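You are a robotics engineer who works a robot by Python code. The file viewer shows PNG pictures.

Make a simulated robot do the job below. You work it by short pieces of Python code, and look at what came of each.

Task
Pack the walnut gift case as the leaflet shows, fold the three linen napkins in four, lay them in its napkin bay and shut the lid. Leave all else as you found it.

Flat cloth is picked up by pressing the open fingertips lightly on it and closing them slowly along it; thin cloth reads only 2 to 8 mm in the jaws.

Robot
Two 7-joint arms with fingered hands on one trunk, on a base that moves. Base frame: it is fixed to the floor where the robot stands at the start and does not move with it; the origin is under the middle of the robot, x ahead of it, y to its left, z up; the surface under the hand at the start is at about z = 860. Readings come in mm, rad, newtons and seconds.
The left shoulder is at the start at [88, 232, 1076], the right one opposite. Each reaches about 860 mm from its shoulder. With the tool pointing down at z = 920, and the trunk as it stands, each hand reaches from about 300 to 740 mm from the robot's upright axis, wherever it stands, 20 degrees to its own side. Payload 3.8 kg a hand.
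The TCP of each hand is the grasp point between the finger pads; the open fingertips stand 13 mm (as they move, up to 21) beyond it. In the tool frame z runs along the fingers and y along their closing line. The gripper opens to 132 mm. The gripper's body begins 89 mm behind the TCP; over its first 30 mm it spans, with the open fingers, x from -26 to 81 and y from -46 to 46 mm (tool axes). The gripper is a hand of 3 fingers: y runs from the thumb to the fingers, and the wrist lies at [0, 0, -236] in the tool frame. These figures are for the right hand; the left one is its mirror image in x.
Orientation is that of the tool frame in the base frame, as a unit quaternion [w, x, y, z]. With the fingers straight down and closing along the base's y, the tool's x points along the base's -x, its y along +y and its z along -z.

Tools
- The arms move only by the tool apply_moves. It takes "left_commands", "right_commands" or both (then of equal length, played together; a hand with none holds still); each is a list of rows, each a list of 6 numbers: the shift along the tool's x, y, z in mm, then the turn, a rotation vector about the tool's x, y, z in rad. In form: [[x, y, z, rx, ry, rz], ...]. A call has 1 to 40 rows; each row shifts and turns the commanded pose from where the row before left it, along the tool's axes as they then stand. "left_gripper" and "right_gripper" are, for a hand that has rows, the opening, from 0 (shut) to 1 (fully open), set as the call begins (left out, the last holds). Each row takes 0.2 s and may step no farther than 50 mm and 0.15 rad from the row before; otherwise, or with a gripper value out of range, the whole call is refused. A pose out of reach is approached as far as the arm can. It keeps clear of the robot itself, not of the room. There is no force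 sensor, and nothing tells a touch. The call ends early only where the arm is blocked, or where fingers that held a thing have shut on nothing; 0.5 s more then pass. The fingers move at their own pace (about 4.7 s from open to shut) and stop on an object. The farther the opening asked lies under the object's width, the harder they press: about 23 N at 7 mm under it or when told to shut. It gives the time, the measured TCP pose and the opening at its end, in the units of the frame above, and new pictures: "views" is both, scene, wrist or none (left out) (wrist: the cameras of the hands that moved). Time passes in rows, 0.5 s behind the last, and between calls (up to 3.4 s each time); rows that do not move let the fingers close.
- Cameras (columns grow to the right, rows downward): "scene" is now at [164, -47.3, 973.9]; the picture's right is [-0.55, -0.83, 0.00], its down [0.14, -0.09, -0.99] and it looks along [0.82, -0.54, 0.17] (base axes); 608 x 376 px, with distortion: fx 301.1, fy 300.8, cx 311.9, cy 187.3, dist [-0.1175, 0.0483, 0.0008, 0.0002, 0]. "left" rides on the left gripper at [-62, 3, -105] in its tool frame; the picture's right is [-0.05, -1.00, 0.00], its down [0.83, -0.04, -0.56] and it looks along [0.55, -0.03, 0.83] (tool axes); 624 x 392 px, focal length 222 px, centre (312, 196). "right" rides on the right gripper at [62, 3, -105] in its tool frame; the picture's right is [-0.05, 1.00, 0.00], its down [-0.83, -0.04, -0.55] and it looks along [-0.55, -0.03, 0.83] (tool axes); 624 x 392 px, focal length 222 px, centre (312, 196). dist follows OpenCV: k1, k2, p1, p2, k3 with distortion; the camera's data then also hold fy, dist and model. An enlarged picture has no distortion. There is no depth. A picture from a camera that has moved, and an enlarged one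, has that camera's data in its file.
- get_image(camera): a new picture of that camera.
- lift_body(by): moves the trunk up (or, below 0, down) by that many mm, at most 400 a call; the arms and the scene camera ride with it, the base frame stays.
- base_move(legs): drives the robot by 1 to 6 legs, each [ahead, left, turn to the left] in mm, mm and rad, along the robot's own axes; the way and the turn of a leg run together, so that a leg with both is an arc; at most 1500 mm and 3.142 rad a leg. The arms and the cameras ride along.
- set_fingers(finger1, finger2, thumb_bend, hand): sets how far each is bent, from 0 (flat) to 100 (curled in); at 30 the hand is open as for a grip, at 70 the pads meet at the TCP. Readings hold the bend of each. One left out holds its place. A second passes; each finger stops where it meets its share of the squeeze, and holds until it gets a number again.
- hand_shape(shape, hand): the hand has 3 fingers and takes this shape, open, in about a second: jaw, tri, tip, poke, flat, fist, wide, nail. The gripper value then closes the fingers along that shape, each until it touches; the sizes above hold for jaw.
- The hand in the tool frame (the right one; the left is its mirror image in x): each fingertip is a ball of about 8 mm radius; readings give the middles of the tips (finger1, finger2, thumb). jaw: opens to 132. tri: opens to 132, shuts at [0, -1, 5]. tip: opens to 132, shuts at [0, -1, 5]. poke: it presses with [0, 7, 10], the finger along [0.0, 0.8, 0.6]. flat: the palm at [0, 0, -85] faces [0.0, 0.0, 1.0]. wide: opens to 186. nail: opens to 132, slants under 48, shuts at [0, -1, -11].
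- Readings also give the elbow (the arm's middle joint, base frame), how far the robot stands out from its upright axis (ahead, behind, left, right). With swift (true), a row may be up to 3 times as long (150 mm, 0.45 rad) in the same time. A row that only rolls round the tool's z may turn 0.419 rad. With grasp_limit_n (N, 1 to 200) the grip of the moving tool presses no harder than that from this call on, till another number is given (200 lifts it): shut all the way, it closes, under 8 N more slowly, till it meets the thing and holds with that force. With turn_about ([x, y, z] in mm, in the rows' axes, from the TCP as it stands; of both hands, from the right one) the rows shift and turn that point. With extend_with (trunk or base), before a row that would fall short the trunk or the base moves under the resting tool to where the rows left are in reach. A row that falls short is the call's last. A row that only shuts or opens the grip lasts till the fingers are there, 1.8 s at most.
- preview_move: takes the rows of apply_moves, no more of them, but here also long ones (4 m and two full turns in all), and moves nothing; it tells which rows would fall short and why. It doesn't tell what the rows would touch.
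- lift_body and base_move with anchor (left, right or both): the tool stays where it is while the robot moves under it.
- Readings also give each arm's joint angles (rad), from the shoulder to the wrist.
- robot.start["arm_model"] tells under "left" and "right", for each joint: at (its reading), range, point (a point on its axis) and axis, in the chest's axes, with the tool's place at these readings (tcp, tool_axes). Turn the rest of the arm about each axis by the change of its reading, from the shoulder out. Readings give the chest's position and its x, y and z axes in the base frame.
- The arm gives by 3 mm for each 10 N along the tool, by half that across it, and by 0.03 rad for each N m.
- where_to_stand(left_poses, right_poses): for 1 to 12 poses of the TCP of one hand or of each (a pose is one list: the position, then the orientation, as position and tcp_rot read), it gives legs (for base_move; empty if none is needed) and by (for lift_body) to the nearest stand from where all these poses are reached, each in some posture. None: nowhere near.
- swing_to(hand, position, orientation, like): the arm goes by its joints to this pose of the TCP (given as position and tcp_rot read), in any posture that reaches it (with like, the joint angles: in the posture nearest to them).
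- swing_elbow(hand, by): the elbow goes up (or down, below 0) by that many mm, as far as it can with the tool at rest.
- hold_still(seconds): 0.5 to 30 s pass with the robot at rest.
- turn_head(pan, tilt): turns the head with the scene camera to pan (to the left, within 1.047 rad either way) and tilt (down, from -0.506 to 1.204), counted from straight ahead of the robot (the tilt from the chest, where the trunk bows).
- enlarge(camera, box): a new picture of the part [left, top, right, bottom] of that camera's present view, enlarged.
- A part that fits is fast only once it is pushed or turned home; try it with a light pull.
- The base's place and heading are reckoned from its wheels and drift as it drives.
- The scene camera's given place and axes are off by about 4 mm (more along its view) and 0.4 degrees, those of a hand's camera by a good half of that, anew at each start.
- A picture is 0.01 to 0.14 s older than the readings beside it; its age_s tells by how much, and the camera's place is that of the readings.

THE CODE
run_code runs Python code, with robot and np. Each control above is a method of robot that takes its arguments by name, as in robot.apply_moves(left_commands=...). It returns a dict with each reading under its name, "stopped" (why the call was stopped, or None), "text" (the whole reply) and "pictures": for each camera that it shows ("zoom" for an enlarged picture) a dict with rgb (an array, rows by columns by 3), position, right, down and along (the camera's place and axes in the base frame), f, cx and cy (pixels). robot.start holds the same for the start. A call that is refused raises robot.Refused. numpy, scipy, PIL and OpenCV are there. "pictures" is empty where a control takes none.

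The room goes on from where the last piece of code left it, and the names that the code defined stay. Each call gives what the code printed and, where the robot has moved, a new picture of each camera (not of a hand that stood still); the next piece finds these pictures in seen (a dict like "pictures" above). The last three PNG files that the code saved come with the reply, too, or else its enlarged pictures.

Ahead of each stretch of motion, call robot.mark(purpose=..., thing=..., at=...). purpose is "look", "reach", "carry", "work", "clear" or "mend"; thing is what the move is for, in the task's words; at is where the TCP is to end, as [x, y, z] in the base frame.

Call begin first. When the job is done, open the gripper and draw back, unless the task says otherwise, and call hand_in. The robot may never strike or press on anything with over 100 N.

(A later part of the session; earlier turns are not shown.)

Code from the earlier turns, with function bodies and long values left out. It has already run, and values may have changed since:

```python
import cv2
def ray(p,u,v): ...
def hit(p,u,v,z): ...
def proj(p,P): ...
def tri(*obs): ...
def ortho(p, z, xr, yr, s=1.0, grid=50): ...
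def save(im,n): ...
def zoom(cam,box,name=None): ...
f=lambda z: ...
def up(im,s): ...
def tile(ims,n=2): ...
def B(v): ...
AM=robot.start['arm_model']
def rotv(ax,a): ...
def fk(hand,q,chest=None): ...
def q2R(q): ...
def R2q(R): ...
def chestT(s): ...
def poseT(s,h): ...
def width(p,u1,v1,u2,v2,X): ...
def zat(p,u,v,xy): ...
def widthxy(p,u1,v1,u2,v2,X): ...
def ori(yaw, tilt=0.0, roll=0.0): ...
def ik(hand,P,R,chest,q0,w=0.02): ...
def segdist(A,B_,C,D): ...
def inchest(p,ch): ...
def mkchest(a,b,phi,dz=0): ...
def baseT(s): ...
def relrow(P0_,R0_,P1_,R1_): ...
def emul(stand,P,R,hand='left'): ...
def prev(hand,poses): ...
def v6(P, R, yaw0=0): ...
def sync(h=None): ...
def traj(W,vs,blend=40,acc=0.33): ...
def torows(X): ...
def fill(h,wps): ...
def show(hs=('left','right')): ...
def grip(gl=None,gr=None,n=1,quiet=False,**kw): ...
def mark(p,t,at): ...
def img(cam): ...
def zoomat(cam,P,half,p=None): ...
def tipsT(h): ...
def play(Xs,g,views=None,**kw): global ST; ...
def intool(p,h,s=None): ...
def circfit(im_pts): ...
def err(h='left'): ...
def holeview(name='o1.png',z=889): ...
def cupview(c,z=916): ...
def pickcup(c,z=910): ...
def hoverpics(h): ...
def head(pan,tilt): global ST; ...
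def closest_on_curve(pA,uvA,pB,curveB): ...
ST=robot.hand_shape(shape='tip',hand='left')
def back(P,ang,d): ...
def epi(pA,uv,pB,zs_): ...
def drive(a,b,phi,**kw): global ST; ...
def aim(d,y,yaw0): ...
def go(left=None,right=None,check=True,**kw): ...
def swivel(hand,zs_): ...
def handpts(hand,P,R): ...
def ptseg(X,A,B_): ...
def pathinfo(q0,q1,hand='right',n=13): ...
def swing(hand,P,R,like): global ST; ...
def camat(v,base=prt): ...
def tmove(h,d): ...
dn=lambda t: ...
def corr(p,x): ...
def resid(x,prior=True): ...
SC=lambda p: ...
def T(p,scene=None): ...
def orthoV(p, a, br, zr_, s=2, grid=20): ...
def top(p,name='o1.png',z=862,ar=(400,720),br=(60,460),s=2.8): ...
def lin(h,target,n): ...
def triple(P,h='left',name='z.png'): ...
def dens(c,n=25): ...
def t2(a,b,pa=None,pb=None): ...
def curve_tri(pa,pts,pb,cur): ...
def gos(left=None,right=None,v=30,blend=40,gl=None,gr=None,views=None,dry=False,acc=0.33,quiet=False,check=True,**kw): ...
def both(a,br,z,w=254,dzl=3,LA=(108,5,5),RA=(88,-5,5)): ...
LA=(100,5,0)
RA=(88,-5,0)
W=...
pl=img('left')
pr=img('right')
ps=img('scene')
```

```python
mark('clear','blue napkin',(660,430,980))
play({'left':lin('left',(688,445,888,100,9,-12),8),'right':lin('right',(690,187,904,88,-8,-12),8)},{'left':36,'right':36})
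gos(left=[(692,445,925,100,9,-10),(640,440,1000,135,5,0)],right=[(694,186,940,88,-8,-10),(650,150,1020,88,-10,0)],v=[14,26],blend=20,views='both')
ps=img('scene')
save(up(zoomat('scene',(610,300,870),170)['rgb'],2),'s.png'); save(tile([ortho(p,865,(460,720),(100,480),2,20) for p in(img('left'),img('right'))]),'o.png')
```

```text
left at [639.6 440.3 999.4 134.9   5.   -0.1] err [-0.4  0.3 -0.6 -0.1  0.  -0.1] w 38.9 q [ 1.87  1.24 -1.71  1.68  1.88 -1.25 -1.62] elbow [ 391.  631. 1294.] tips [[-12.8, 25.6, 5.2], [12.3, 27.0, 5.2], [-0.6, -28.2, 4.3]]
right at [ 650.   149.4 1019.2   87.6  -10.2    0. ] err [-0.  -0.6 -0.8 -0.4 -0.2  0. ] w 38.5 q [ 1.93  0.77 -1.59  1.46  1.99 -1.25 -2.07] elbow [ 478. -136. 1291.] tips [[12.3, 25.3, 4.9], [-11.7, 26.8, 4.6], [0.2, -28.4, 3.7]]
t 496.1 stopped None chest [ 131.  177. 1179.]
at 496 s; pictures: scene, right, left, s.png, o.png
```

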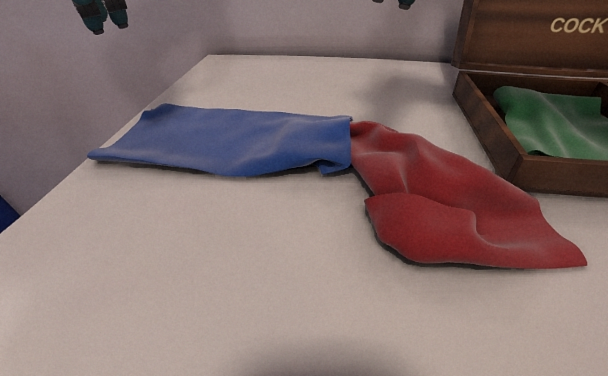

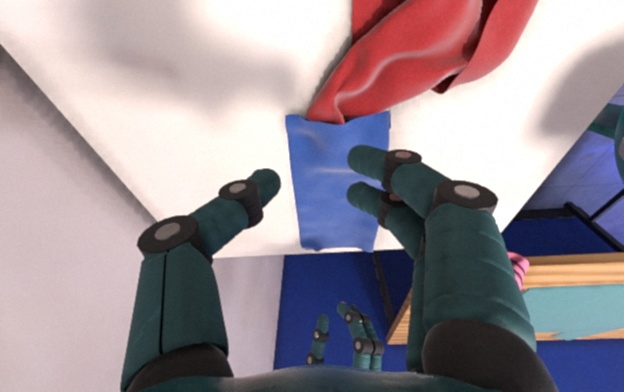

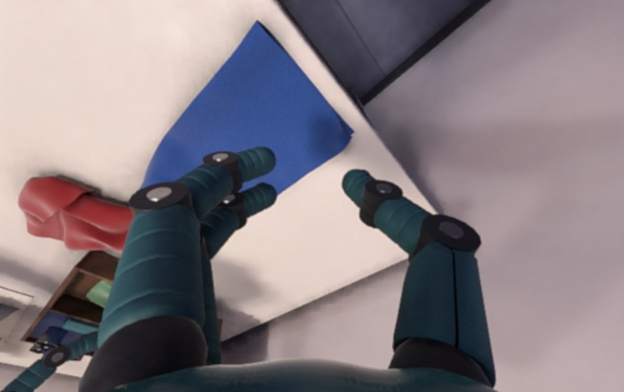

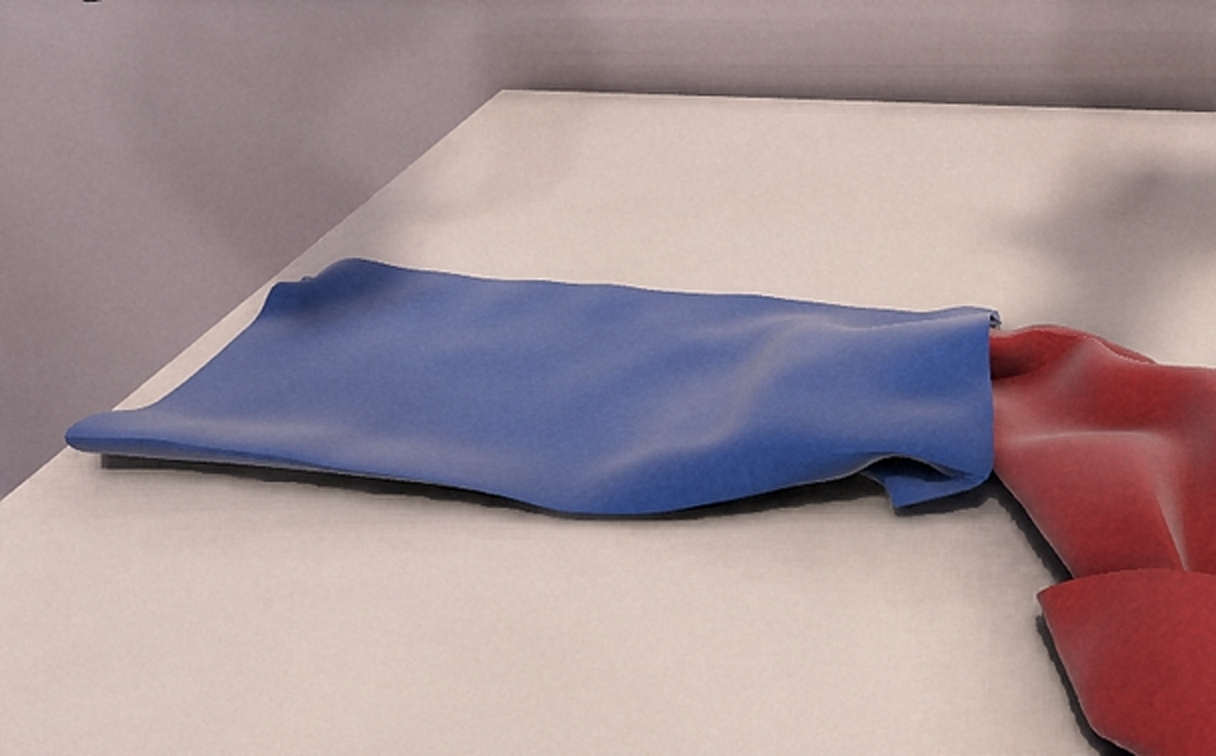

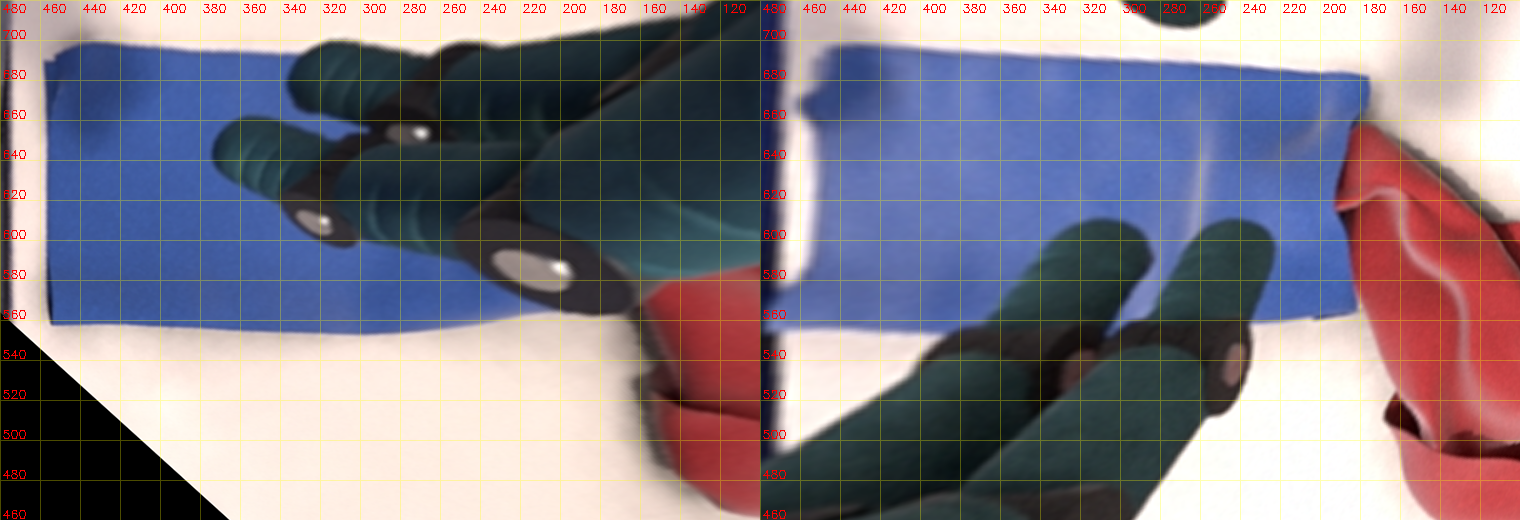

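```python
mark('work','blue napkin',(626,453,876))
gos(left=[(630,415,940,105,0,0),(626,410,895,92,0,-0.7),(626,410,875.5,92,0,-0.7)],v=[26,18,8],blend=[25,8],gl=70)
gos(left=[(626,453,875.5,92,0,-0.7)],v=10,views='both')
save(up(zoomat('scene',(610,330,870),190)['rgb'],2),'s.png'); save(tile([ortho(p,864,(500,740),(140,520),2,20) for p in(img('left'),img('right'))]),'o.png')
```

```text
left at [625.7 410.2 877.7  92.2  -0.1  -0.5] err [-0.3  0.2  2.2  0.2 -0.1  0.2] w 68.8 q [ 1.68  1.04 -1.76  1.65  1.73 -1.14 -2.23] elbow [ 433.  599. 1237.] tips [[-12.1, 43.5, 5.7], [11.6, 43.6, 5.3], [0.3, -44.8, 3.8]]
t 499.2 stopped None chest [ 131.  177. 1179.]
left at [625.8 451.5 877.8  92.    0.1  -0.2] err [-0.2 -1.5  2.3 -0.   0.1  0.5] w 69.9 q [ 1.65  1.13 -1.75  1.65  1.73 -1.13 -2.33] elbow [ 414.  623. 1236.] tips [[-12.1, 43.5, 5.7], [11.6, 43.6, 5.3], [0.3, -44.8, 3.8]]
t 500.4 stopped None chest [ 131.  177. 1179.]
at 501 s; pictures: scene, left, s.png, o.png
```

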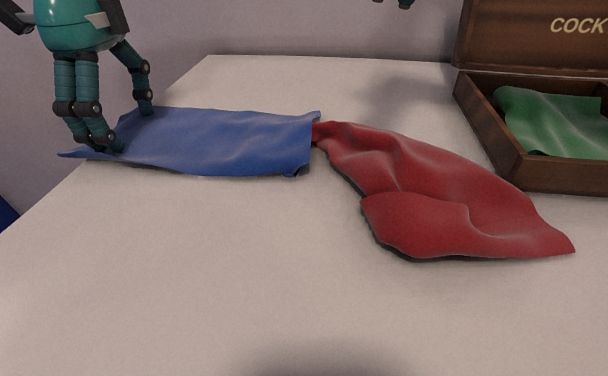

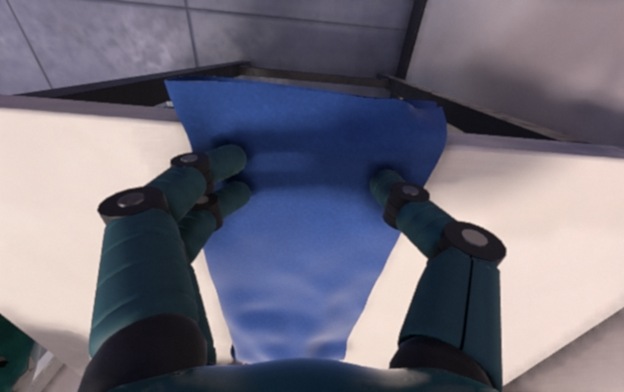

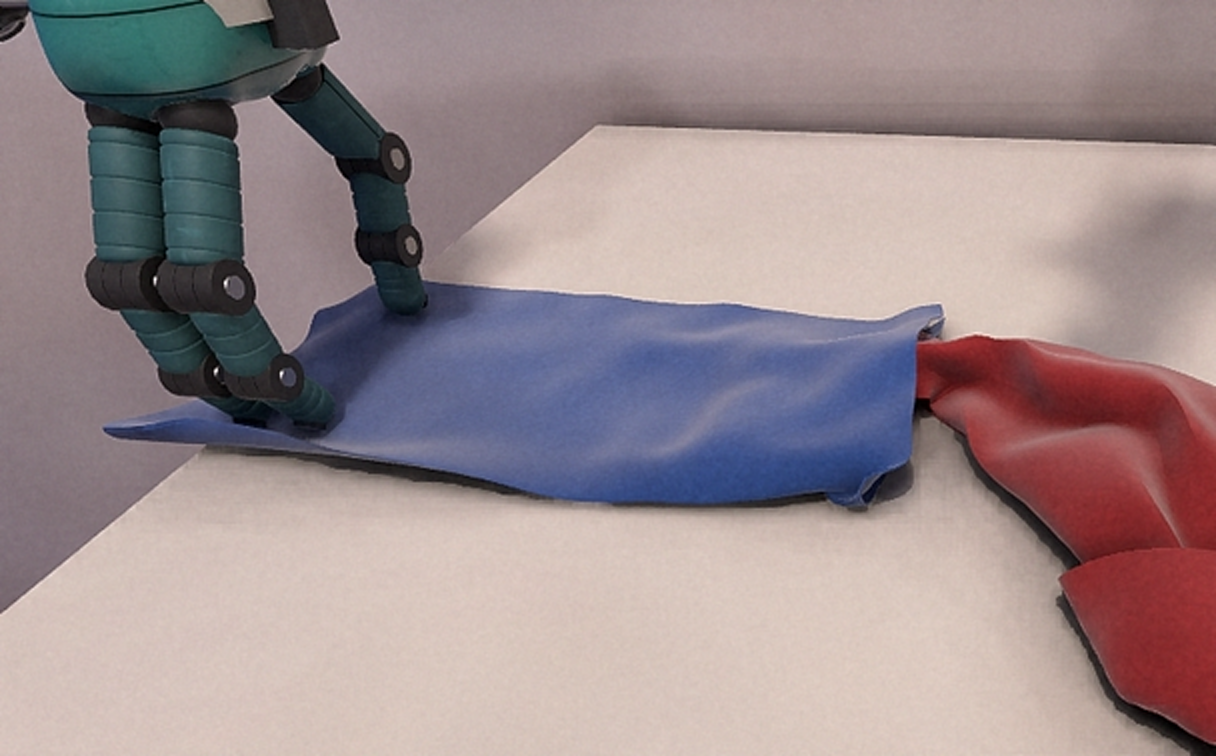

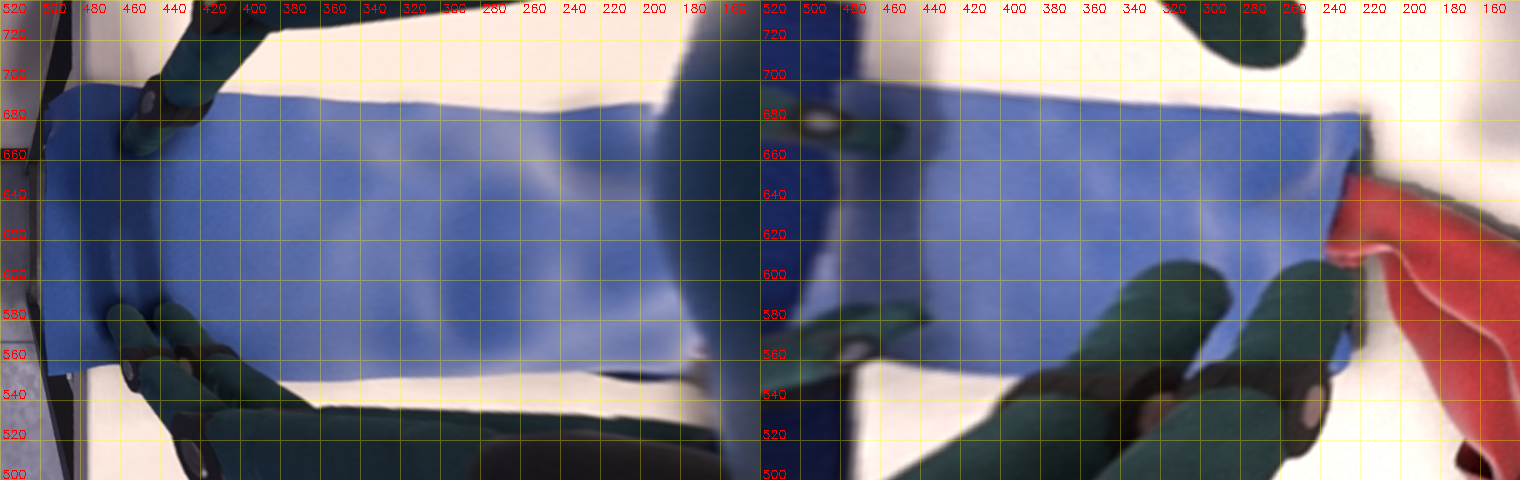

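```python
import inspect
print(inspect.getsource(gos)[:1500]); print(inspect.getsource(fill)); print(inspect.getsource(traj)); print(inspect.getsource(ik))
ps=img('scene'); pl=img('left'); pr=img('right')
save(up(ps['rgb'],2),'a.png'); save(up(pl['rgb'],2),'b.png'); save(up(pr['rgb'],2),'c.png')
show()
```

```text
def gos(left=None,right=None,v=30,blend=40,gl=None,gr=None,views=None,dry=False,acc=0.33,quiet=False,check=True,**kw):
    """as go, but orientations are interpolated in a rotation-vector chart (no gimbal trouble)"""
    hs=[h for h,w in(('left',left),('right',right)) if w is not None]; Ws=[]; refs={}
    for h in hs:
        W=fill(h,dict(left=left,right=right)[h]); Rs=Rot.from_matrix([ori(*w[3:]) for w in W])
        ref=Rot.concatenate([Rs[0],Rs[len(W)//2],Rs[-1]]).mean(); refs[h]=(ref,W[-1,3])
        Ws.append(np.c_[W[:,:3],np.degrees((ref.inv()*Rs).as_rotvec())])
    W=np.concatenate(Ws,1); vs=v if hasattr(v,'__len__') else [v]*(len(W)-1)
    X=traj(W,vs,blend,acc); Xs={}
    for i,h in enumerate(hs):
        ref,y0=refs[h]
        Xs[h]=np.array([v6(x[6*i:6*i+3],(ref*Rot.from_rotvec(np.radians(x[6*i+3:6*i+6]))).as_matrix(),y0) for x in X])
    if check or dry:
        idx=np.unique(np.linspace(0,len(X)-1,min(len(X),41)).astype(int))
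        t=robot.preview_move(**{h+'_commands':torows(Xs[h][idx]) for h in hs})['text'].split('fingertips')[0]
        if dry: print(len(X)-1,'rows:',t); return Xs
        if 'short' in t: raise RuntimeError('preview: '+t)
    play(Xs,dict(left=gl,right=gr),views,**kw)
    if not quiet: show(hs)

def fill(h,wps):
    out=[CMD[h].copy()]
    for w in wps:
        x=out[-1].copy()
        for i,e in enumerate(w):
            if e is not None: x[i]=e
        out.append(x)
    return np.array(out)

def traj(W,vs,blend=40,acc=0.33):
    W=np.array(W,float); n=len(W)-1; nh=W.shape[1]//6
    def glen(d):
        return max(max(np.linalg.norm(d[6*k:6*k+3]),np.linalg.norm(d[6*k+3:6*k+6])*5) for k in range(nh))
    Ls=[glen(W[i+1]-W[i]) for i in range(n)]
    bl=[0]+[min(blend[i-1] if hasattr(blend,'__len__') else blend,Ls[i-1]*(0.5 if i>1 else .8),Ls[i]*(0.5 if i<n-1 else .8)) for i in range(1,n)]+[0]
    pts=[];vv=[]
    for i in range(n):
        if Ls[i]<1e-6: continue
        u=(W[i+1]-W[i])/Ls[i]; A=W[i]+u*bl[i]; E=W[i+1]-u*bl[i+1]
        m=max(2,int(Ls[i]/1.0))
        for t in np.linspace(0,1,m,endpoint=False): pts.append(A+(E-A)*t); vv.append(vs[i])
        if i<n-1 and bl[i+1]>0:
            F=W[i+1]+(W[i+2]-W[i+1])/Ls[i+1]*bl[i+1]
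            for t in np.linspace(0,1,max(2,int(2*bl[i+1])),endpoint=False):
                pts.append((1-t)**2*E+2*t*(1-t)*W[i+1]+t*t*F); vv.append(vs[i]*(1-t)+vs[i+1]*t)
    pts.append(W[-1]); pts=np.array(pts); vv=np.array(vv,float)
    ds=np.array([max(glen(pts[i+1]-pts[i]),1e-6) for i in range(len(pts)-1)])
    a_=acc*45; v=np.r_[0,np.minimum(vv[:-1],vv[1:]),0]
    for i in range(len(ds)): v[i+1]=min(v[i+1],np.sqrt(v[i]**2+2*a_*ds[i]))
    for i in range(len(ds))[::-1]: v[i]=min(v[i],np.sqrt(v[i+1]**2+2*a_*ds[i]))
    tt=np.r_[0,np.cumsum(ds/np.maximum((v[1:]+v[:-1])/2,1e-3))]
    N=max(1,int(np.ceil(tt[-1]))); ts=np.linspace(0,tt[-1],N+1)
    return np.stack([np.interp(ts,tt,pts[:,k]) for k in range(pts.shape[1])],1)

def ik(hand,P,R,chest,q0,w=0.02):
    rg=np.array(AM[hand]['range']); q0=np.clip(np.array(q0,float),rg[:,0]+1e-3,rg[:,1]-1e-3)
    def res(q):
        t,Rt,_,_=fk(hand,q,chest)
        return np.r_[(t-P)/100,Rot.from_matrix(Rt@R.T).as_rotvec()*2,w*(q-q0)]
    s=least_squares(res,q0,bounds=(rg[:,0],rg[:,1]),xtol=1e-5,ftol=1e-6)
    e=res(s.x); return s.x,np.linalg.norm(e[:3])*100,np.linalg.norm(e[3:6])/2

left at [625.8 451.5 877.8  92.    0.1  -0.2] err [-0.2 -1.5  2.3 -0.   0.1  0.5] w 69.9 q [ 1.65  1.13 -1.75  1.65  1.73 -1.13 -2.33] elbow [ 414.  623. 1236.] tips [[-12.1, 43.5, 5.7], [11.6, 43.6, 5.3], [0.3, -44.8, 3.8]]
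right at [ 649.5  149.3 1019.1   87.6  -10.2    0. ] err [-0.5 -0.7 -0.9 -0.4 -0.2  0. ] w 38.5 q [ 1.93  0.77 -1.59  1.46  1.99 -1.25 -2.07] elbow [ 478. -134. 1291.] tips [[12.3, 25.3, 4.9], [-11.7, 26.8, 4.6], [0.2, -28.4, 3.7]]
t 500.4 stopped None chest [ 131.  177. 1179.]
at 501 s; pictures: a.png, b.png, c.png
```

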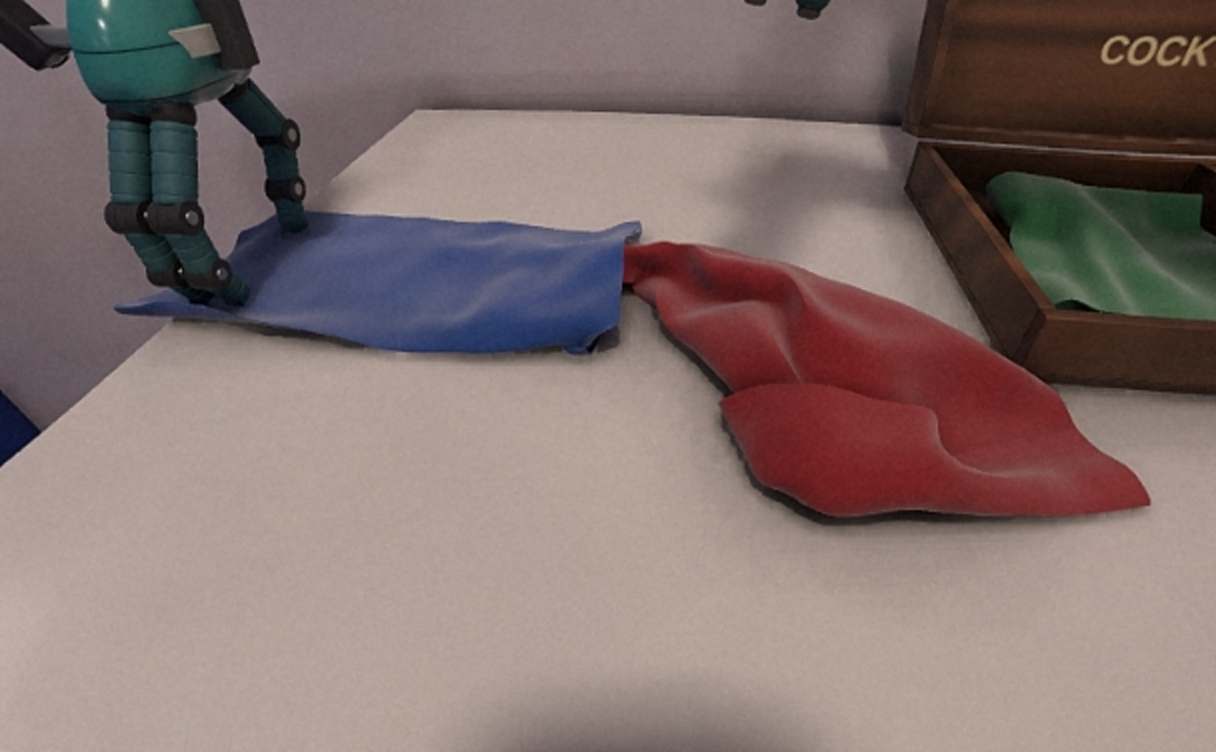

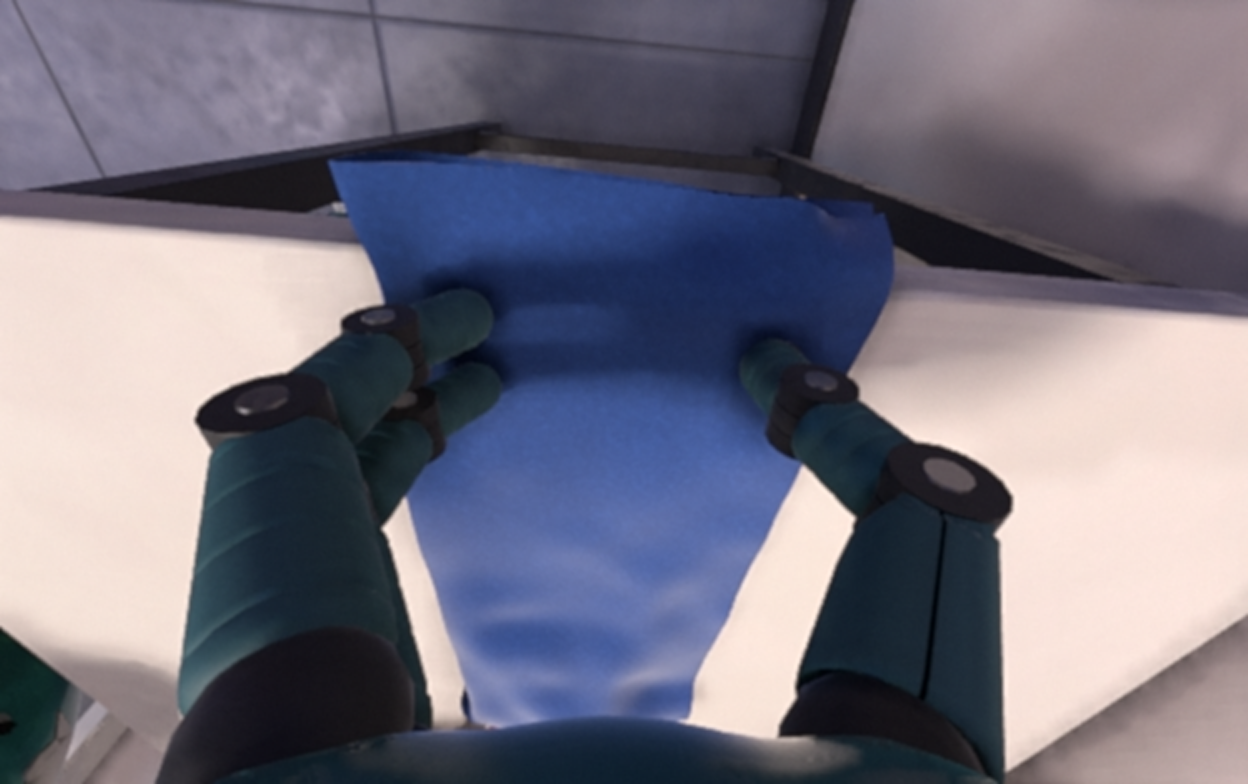

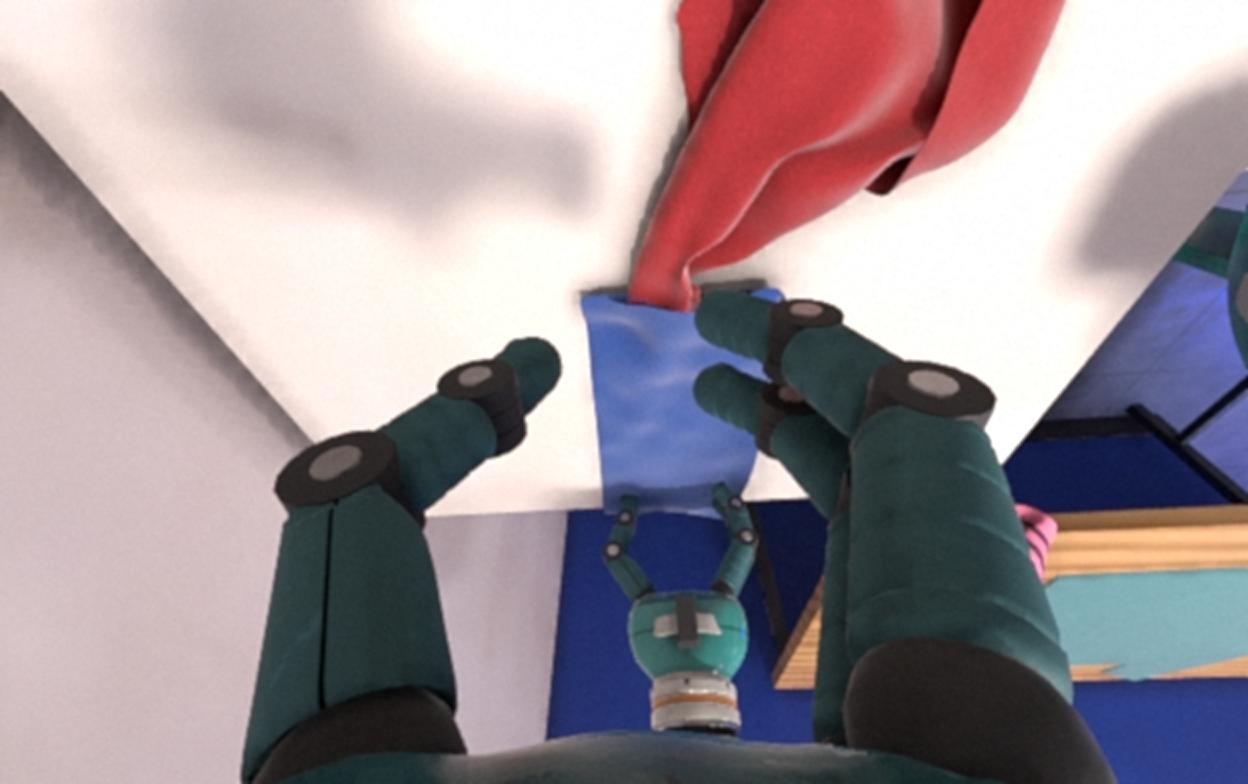

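```python
zs=zoomat('scene',(620,480,866),70); zr=zoomat('right',(626,480,866),55); zl=zoomat('left',(626,485,866),170)
save(up(zs['rgb'],2),'a.png'); save(up(zr['rgb'],2),'b.png'); save(up(zl['rgb'],2),'c.png')
print(zs['position'],zr['position'],zl['position'],zs['rgb'].shape)
```

```text
[ 332.77  189.02 1051.45] [ 643.06   69.5  1111.1 ] [621.71 514.93 982.1 ] (378, 608, 3)
at 501 s; pictures: a.png, b.png, c.png
```

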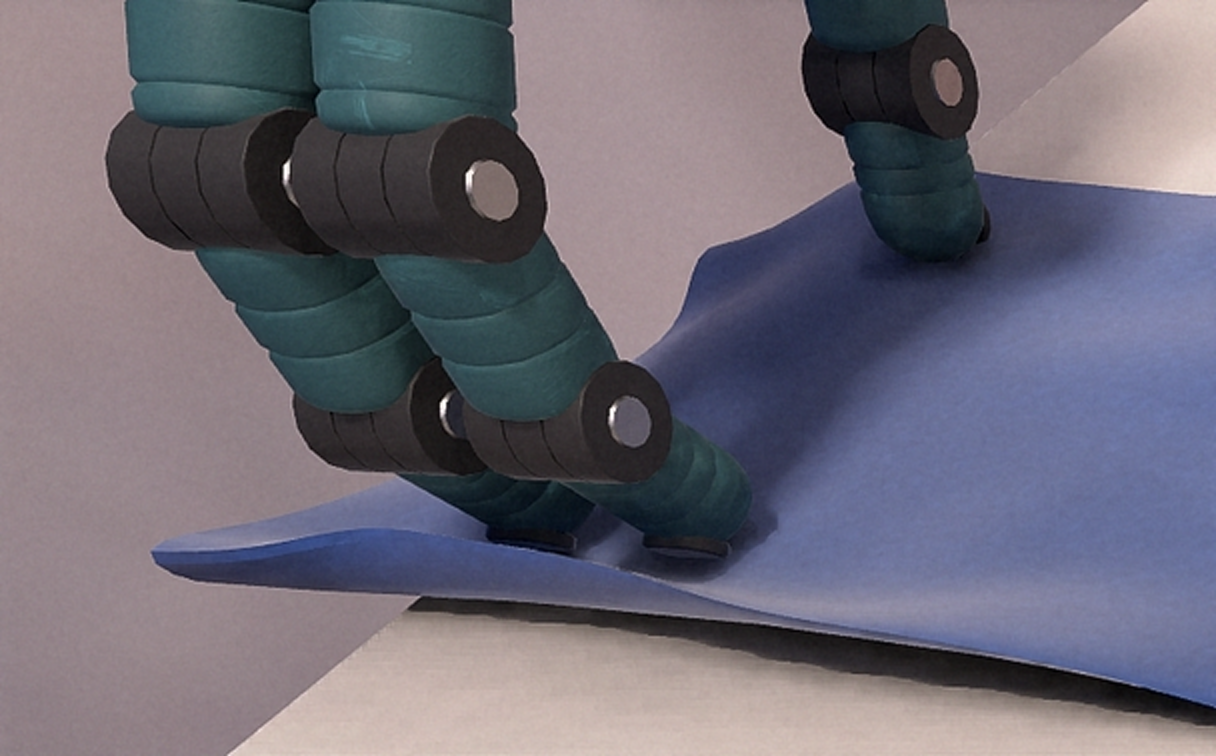

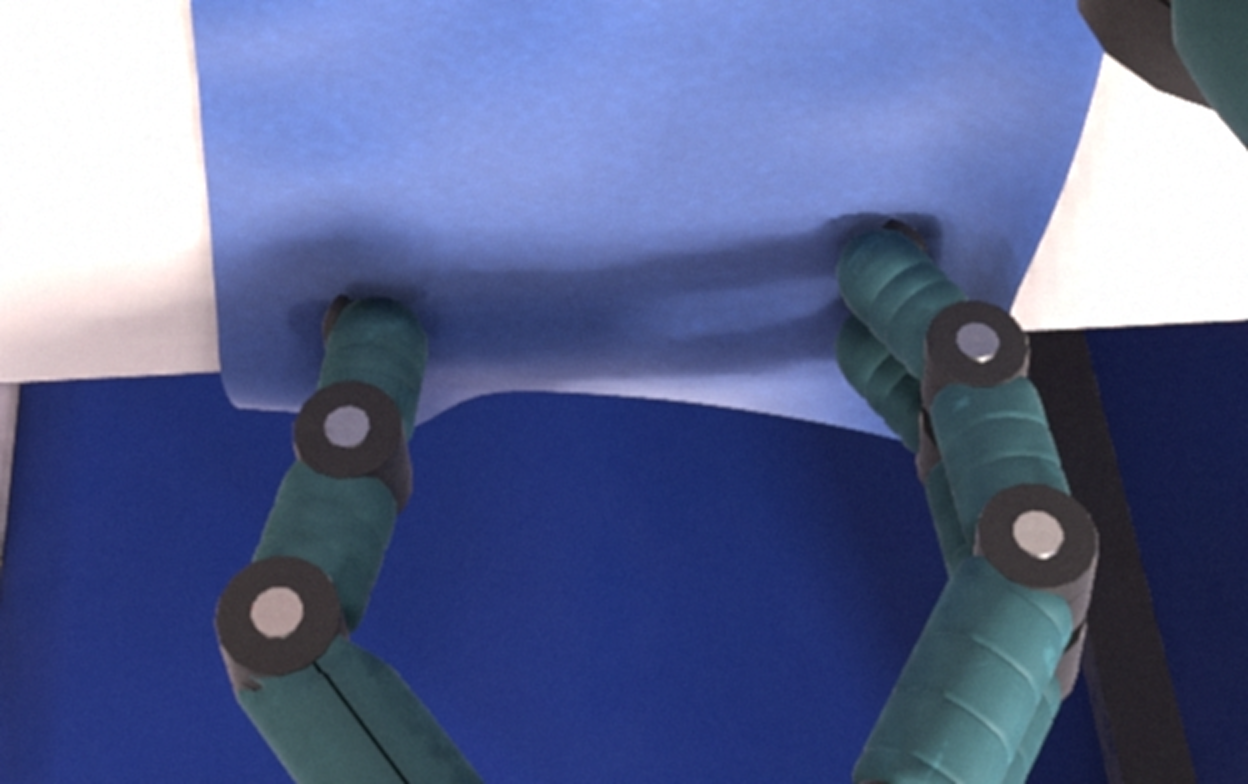

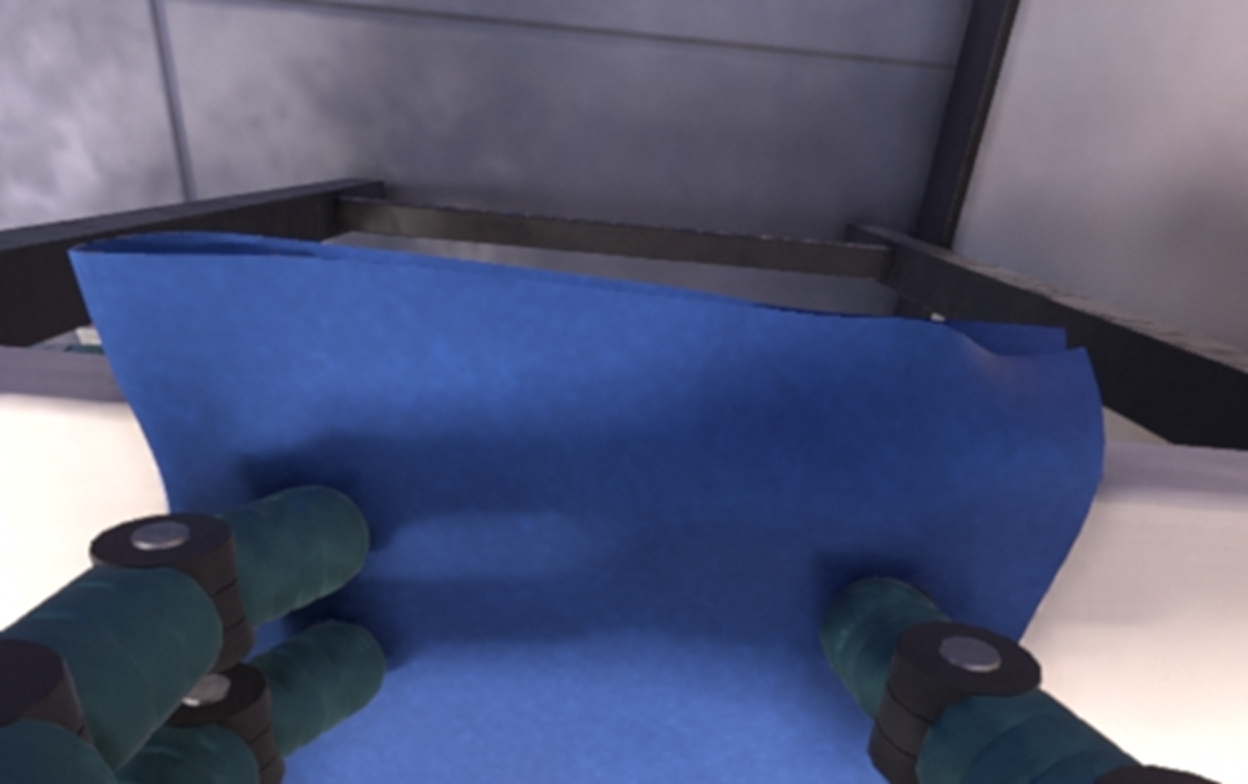

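```python
edgeL=[(70,250),(200,252),(330,258),(500,275),(700,298),(850,316),(940,321),(1000,354),(1085,349)]
E=curve_tri(zr,[(235,407),(290,412),(420,423),(470,398),(520,391),(600,394),(700,403),(800,419),(890,438)],zl,edgeL)
print(tri((zs,76,275),(zl,35,125)))
for u,v in [(10,396),(120,402),(1105,487),(1240,497)]: print('tbl L',hit(zl,u/2,v/2,861).round(1))
for u,v in [(10,384),(210,373),(1040,331),(1240,321)]: print('tbl R',hit(zr,u/2,v/2,861).round(1))
for u,v in [(230,753),(410,608),(990,130),(1140,5)]: print('tbl S',hit(zs,u/2,v/2,861).round(1))
```

```text
(235, 407) [697. 494. 855.] 3.1
(290, 412) [689. 494. 858.] 0.2
(420, 423) [665. 497. 861.] 0.1
(470, 398) [655. 496. 857.] 0.2
(520, 391) [645. 496. 856.] 0.3
(600, 394) [631. 496. 857.] 0.2
(700, 403) [612. 497. 860.] 0.2
(800, 419) [594. 498. 864.] 0.1
(890, 438) [578. 498. 869.] 0.2
(array([558.72, 498.62, 875.78]), [1.1, 1.1])
tbl L [537.  475.3 861. ]
tbl L [552.8 475.8 861. ]
tbl L [701.9 475.7 861. ]
tbl L [723.5 476.  861. ]
tbl R [739.5 474.8 861. ]
tbl R [702.2 475.  861. ]
tbl R [550.9 476.9 861. ]
tbl R [515.2 477.4 861. ]
tbl S [535.5 478.9 861. ]
tbl S [567.8 478.1 861. ]
tbl S [723.9 477.2 861. ]
tbl S [784.9 477.2 861. ]
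at 501 s; pictures: none, as the robot has not moved
```

```python
print(np.array(AM['left']['range']).round(2))
q=np.array(ST['left_joint angles']); ch=chestT(ST)
for roll in (-45,-50,-55,-60,-65):
  for yaw in (180,190,200):
    q1=q.copy()
    for t in np.linspace(0.2,1,5):
        P=np.array([626,453+t*45,877]); R=ori(92+t*(yaw-92),0,t*roll)
        q1,e,er=ik('left',P,R,ch,q1)
    print(roll,yaw,q1.round(2),round(e,1),round(er,3),fk('left',q1,ch)[2].round(0))
for roll in (-50,-55,-60):
    ang=(180,0,roll)
    gos(left=[(626,456,900),(626,500,915,140,0,roll*.5),(626,525,880)+ang,(626,475,863)+ang],dry=True)
```

```text
[[-1.15  2.97]
 [-0.4   2.57]
 [-2.57  2.57]
 [ 0.03  2.51]
 [-2.86  2.86]
 [-2.01  2.01]
 [-3.    3.  ]]
-45 180 [ 1.28  1.29 -1.56  1.23  2.66 -1.13 -1.83] 0.0 0.0 [[ 148.  351. 1176.]
 [ 168.  416. 1187.]
 [ 219.  499. 1189.]
 [ 359.  678. 1177.]
 [ 449.  693. 1138.]
 [ 626.  665. 1044.]
 [ 626.  626. 1005.]]
-45 190 [ 1.26  1.38 -1.57  1.39  2.68 -0.94 -1.71] 0.0 0.0 [[ 148.  351. 1176.]
 [ 168.  416. 1187.]
 [ 212.  502. 1192.]
 [ 337.  693. 1189.]
 [ 426.  702. 1145.]
 [ 597.  663. 1044.]
 [ 604.  624. 1005.]]
-45 200 [ 1.25  1.45 -1.59  1.53  2.69 -0.74 -1.59] 0.0 0.0 [[ 148.  351. 1176.]
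 [ 168.  416. 1187.]
 [ 206.  505. 1195.]
 [ 318.  703. 1199.]
 [ 405.  706. 1152.]
 [ 569.  655. 1044.]
 [ 582.  618. 1005.]]
-50 180 [ 1.22  1.26 -1.52  1.16  2.74 -1.19 -1.9 ] 0.0 0.0 [[ 148.  351. 1176.]
 [ 168.  416. 1186.]
 [ 219.  499. 1184.]
 [ 359.  677. 1164.]
 [ 448.  697. 1124.]
 [ 626.  679. 1029.]
 [ 626.  637.  994.]]
-50 190 [ 1.2   1.36 -1.53  1.34  2.78 -0.98 -1.81] 0.0 0.0 [[ 148.  351. 1176.]
 [ 168.  417. 1186.]
 [ 211.  503. 1187.]
 [ 335.  694. 1176.]
 [ 423.  707. 1132.]
 [ 595.  676. 1029.]
 [ 602.  635.  994.]]
-50 200 [ 1.17  1.44 -1.53  1.5   2.81 -0.77 -1.72] 0.0 0.0 [[ 148.  351. 1176.]
 [ 167.  417. 1185.]
 [ 204.  506. 1191.]
 [ 313.  706. 1187.]
 [ 400.  713. 1139.]
 [ 564.  668. 1029.]
 [ 579.  629.  994.]]
-55 180 [ 1.17  1.23 -1.48  1.08  2.81 -1.26 -1.97] 0.0 0.0 [[ 148.  351. 1176.]
 [ 167.  417. 1185.]
 [ 219.  498. 1179.]
 [ 360.  674. 1149.]
 [ 448.  699. 1109.]
 [ 626.  692. 1013.]
 [ 626.  647.  981.]]
-55 190 [ 1.13  1.34 -1.47  1.28  2.86 -1.04 -1.89] 0.0 0.0 [[ 148.  351. 1176.]
 [ 167.  417. 1184.]
 [ 210.  503. 1182.]
 [ 333.  694. 1162.]
 [ 420.  712. 1117.]
 [ 592.  689. 1013.]
 [ 600.  644.  981.]]
-55 200 [ 1.03  1.43 -1.38  1.45  2.86 -0.82 -1.8 ] 0.0 0.0 [[ 148.  351. 1176.]
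 [ 166.  417. 1183.]
 [ 201.  508. 1183.]
 [ 305.  709. 1167.]
 [ 392.  719. 1119.]
 [ 560.  680. 1013.]
 [ 575.  638.  981.]]
-60 180 [ 1.12  1.19 -1.43  1.    2.86 -1.34 -2.02] 0.0 0.0 [[ 148.  351. 1176.]
 [ 167.  417. 1184.]
 [ 219.  497. 1173.]
 [ 362.  670. 1132.]
 [ 448.  700. 1092.]
 [ 626.  703.  995.]
 [ 626.  655.  968.]]
-60 190 [ 1.    1.3  -1.31  1.21  2.86 -1.11 -1.92] 0.0 0.0 [[ 148.  351. 1176.]
 [ 165.  418. 1183.]
 [ 207.  504. 1173.]
 [ 327.  694. 1138.]
 [ 414.  716. 1094.]
 [ 590.  700.  995.]
 [ 599.  653.  968.]]
-60 200 [ 0.87  1.39 -1.19  1.4   2.86 -0.88 -1.83] 0.0 0.0 [[ 148.  351. 1176.]
 [ 163.  418. 1181.]
 [ 196.  509. 1173.]
 [ 296.  711. 1141.]
 [ 383.  724. 1095.]
 [ 556.  690.  995.]
 [ 572.  646.  968.]]
-65 180 [ 1.04  1.14 -1.32  0.9   2.86 -1.43 -2.03] 0.0 0.0 [[ 148.  351. 1176.]
 [ 166.  417. 1183.]
 [ 219.  496. 1165.]
 [ 362.  664. 1110.]
 [ 447.  699. 1070.]
 [ 626.  712.  977.]
 [ 626.  662.  954.]]
-65 190 [ 0.91  1.25 -1.18  1.14  2.86 -1.19 -1.94] 0.0 0.0 [[ 148.  351. 1176.]
 [ 164.  418. 1181.]
 [ 205.  504. 1165.]
 [ 324.  692. 1114.]
 [ 410.  717. 1071.]
 [ 589.  709.  977.]
 [ 598.  660.  954.]]
-65 200 [ 0.75  1.33 -1.03  1.34  2.86 -0.95 -1.87] 0.0 0.0 [[ 148.  351. 1176.]
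 [ 161.  419. 1179.]
 [ 192.  509. 1164.]
 [ 288.  710. 1116.]
 [ 375.  726. 1070.]
 [ 553.  699.  977.]
 [ 570.  652.  954.]]
21 rows: every row is in reach
left 
21 rows: every row is in reach
left 
22 rows: every row is in reach
left
at 501 s; pictures: scene
```

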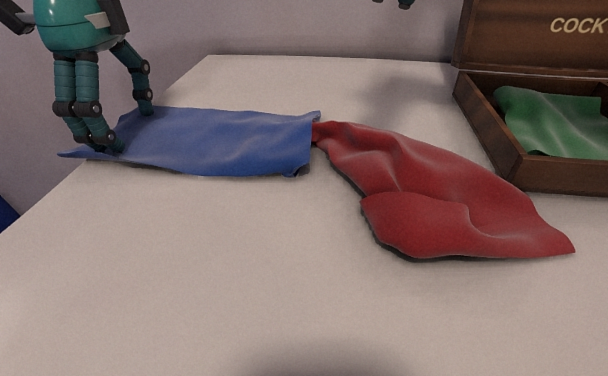

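```python
pr=img('right'); im=up(pr['rgb'],2)
for P in [(360,674,1149),(448,699,1109),(626,692,1013),(626,647,981),(626,520,880),(626,692,960),(500,720,1000)]:
    u,v=proj(pr,P); print(P,round(u*2),round(v*2)); cv2.circle(im,(int(u*2),int(v*2)),6,(255,0,0),2)
save(im,'a.png')
for u,v in [(776,686),(830,555),(1240,508),(1035,510)]:
    print([hit(pr,u/2,v/2,z).round(0) for z in (861,740,500,0)])
```

```text
(360, 674, 1149) 1024 911
(448, 699, 1109) 886 845
(626, 692, 1013) 689 726
(626, 647, 981) 686 682
(626, 520, 880) 676 542
(626, 692, 960) 684 672
(500, 720, 1000) 795 714
[array([ 413., 1237.,  861.]), array([ 302., 1802.,  740.]), array([  81., 2923.,  500.]), array([-379., 5257.,    0.])]
[array([438., 611., 861.]), array([338., 874., 740.]), array([ 141., 1394.,  500.]), array([-270., 2477.,    0.])]
[array([ 22., 548., 861.]), array([-279.,  780.,  740.]), array([-875., 1239.,  500.]), array([-2117.,  2197.,     0.])]
[array([242., 529., 861.]), array([ 47., 751., 740.]), array([-338., 1192.,  500.]), array([-1141.,  2110.,     0.])]
at 501 s; pictures: a.png
```

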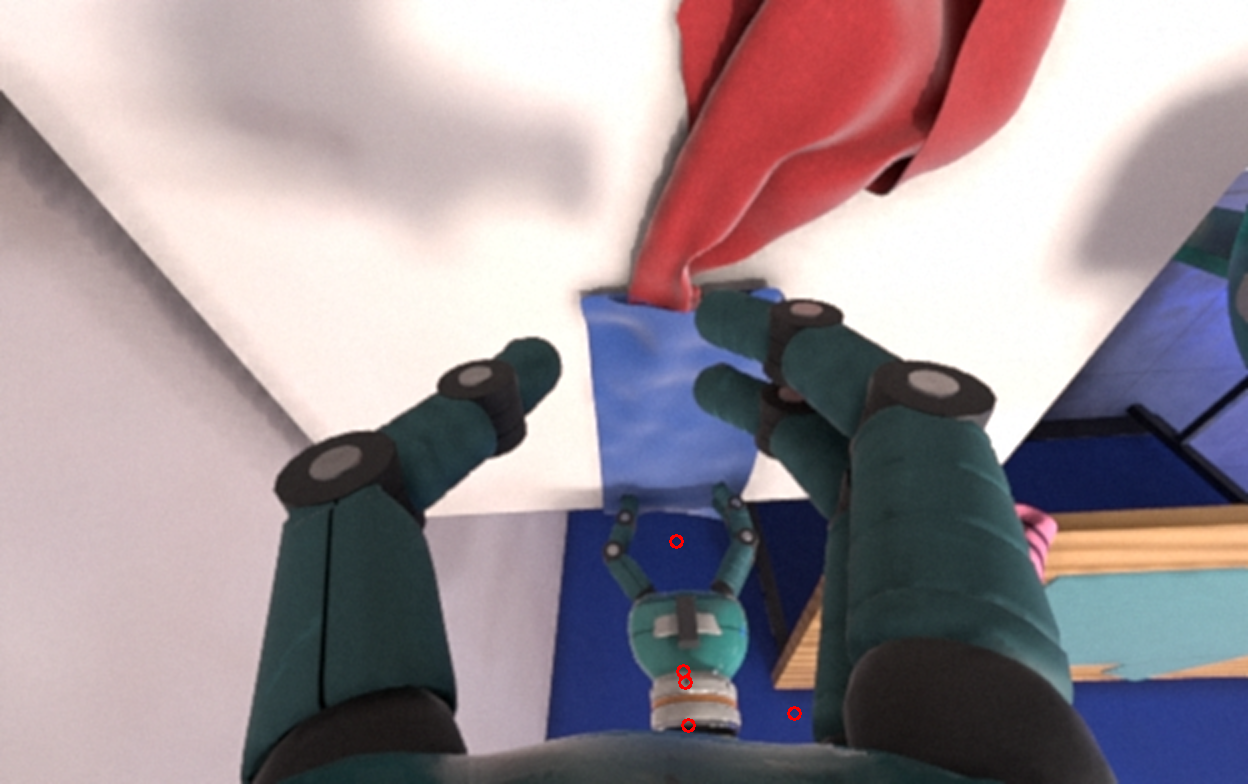

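```python
ang=(180,0,-55)
mark('reach','blue napkin',(627,486,870))
gos(left=[(626,456,902),(626,505,915,140,0,-28),(627,512,872)+ang],v=[16,32,26],blend=25,gl=38)
zs=zoomat('scene',(620,490,866),70); zr=zoomat('right',(626,480,866),55); zl=zoomat('left',(626,490,862),130)
save(up(zs['rgb'],2),'a.png'); save(up(zr['rgb'],2),'b.png'); save(up(zl['rgb'],2),'c.png'); print(tipsT('left').round(1))
```

```text
left at [625.9 511.5 871.8 180.2   0.1 -54.8] err [-1.1 -0.5 -0.2  0.2  0.1  0.2] w 37.7 q [ 0.97  1.18 -1.08  1.03  2.54 -1.36 -1.86] elbow [ 346.  678. 1112.] tips [[-11.7, 26.9, 5.4], [11.0, 28.0, 5.1], [-0.4, -27.8, 3.6]]
t 505.1 stopped None chest [ 131.  177. 1179.]
[[614.3 491.5 890.7]
 [637.  491.2 891.8]
 [625.5 524.5 847. ]]
at 505 s; pictures: scene, left, a.png, b.png, c.png
```

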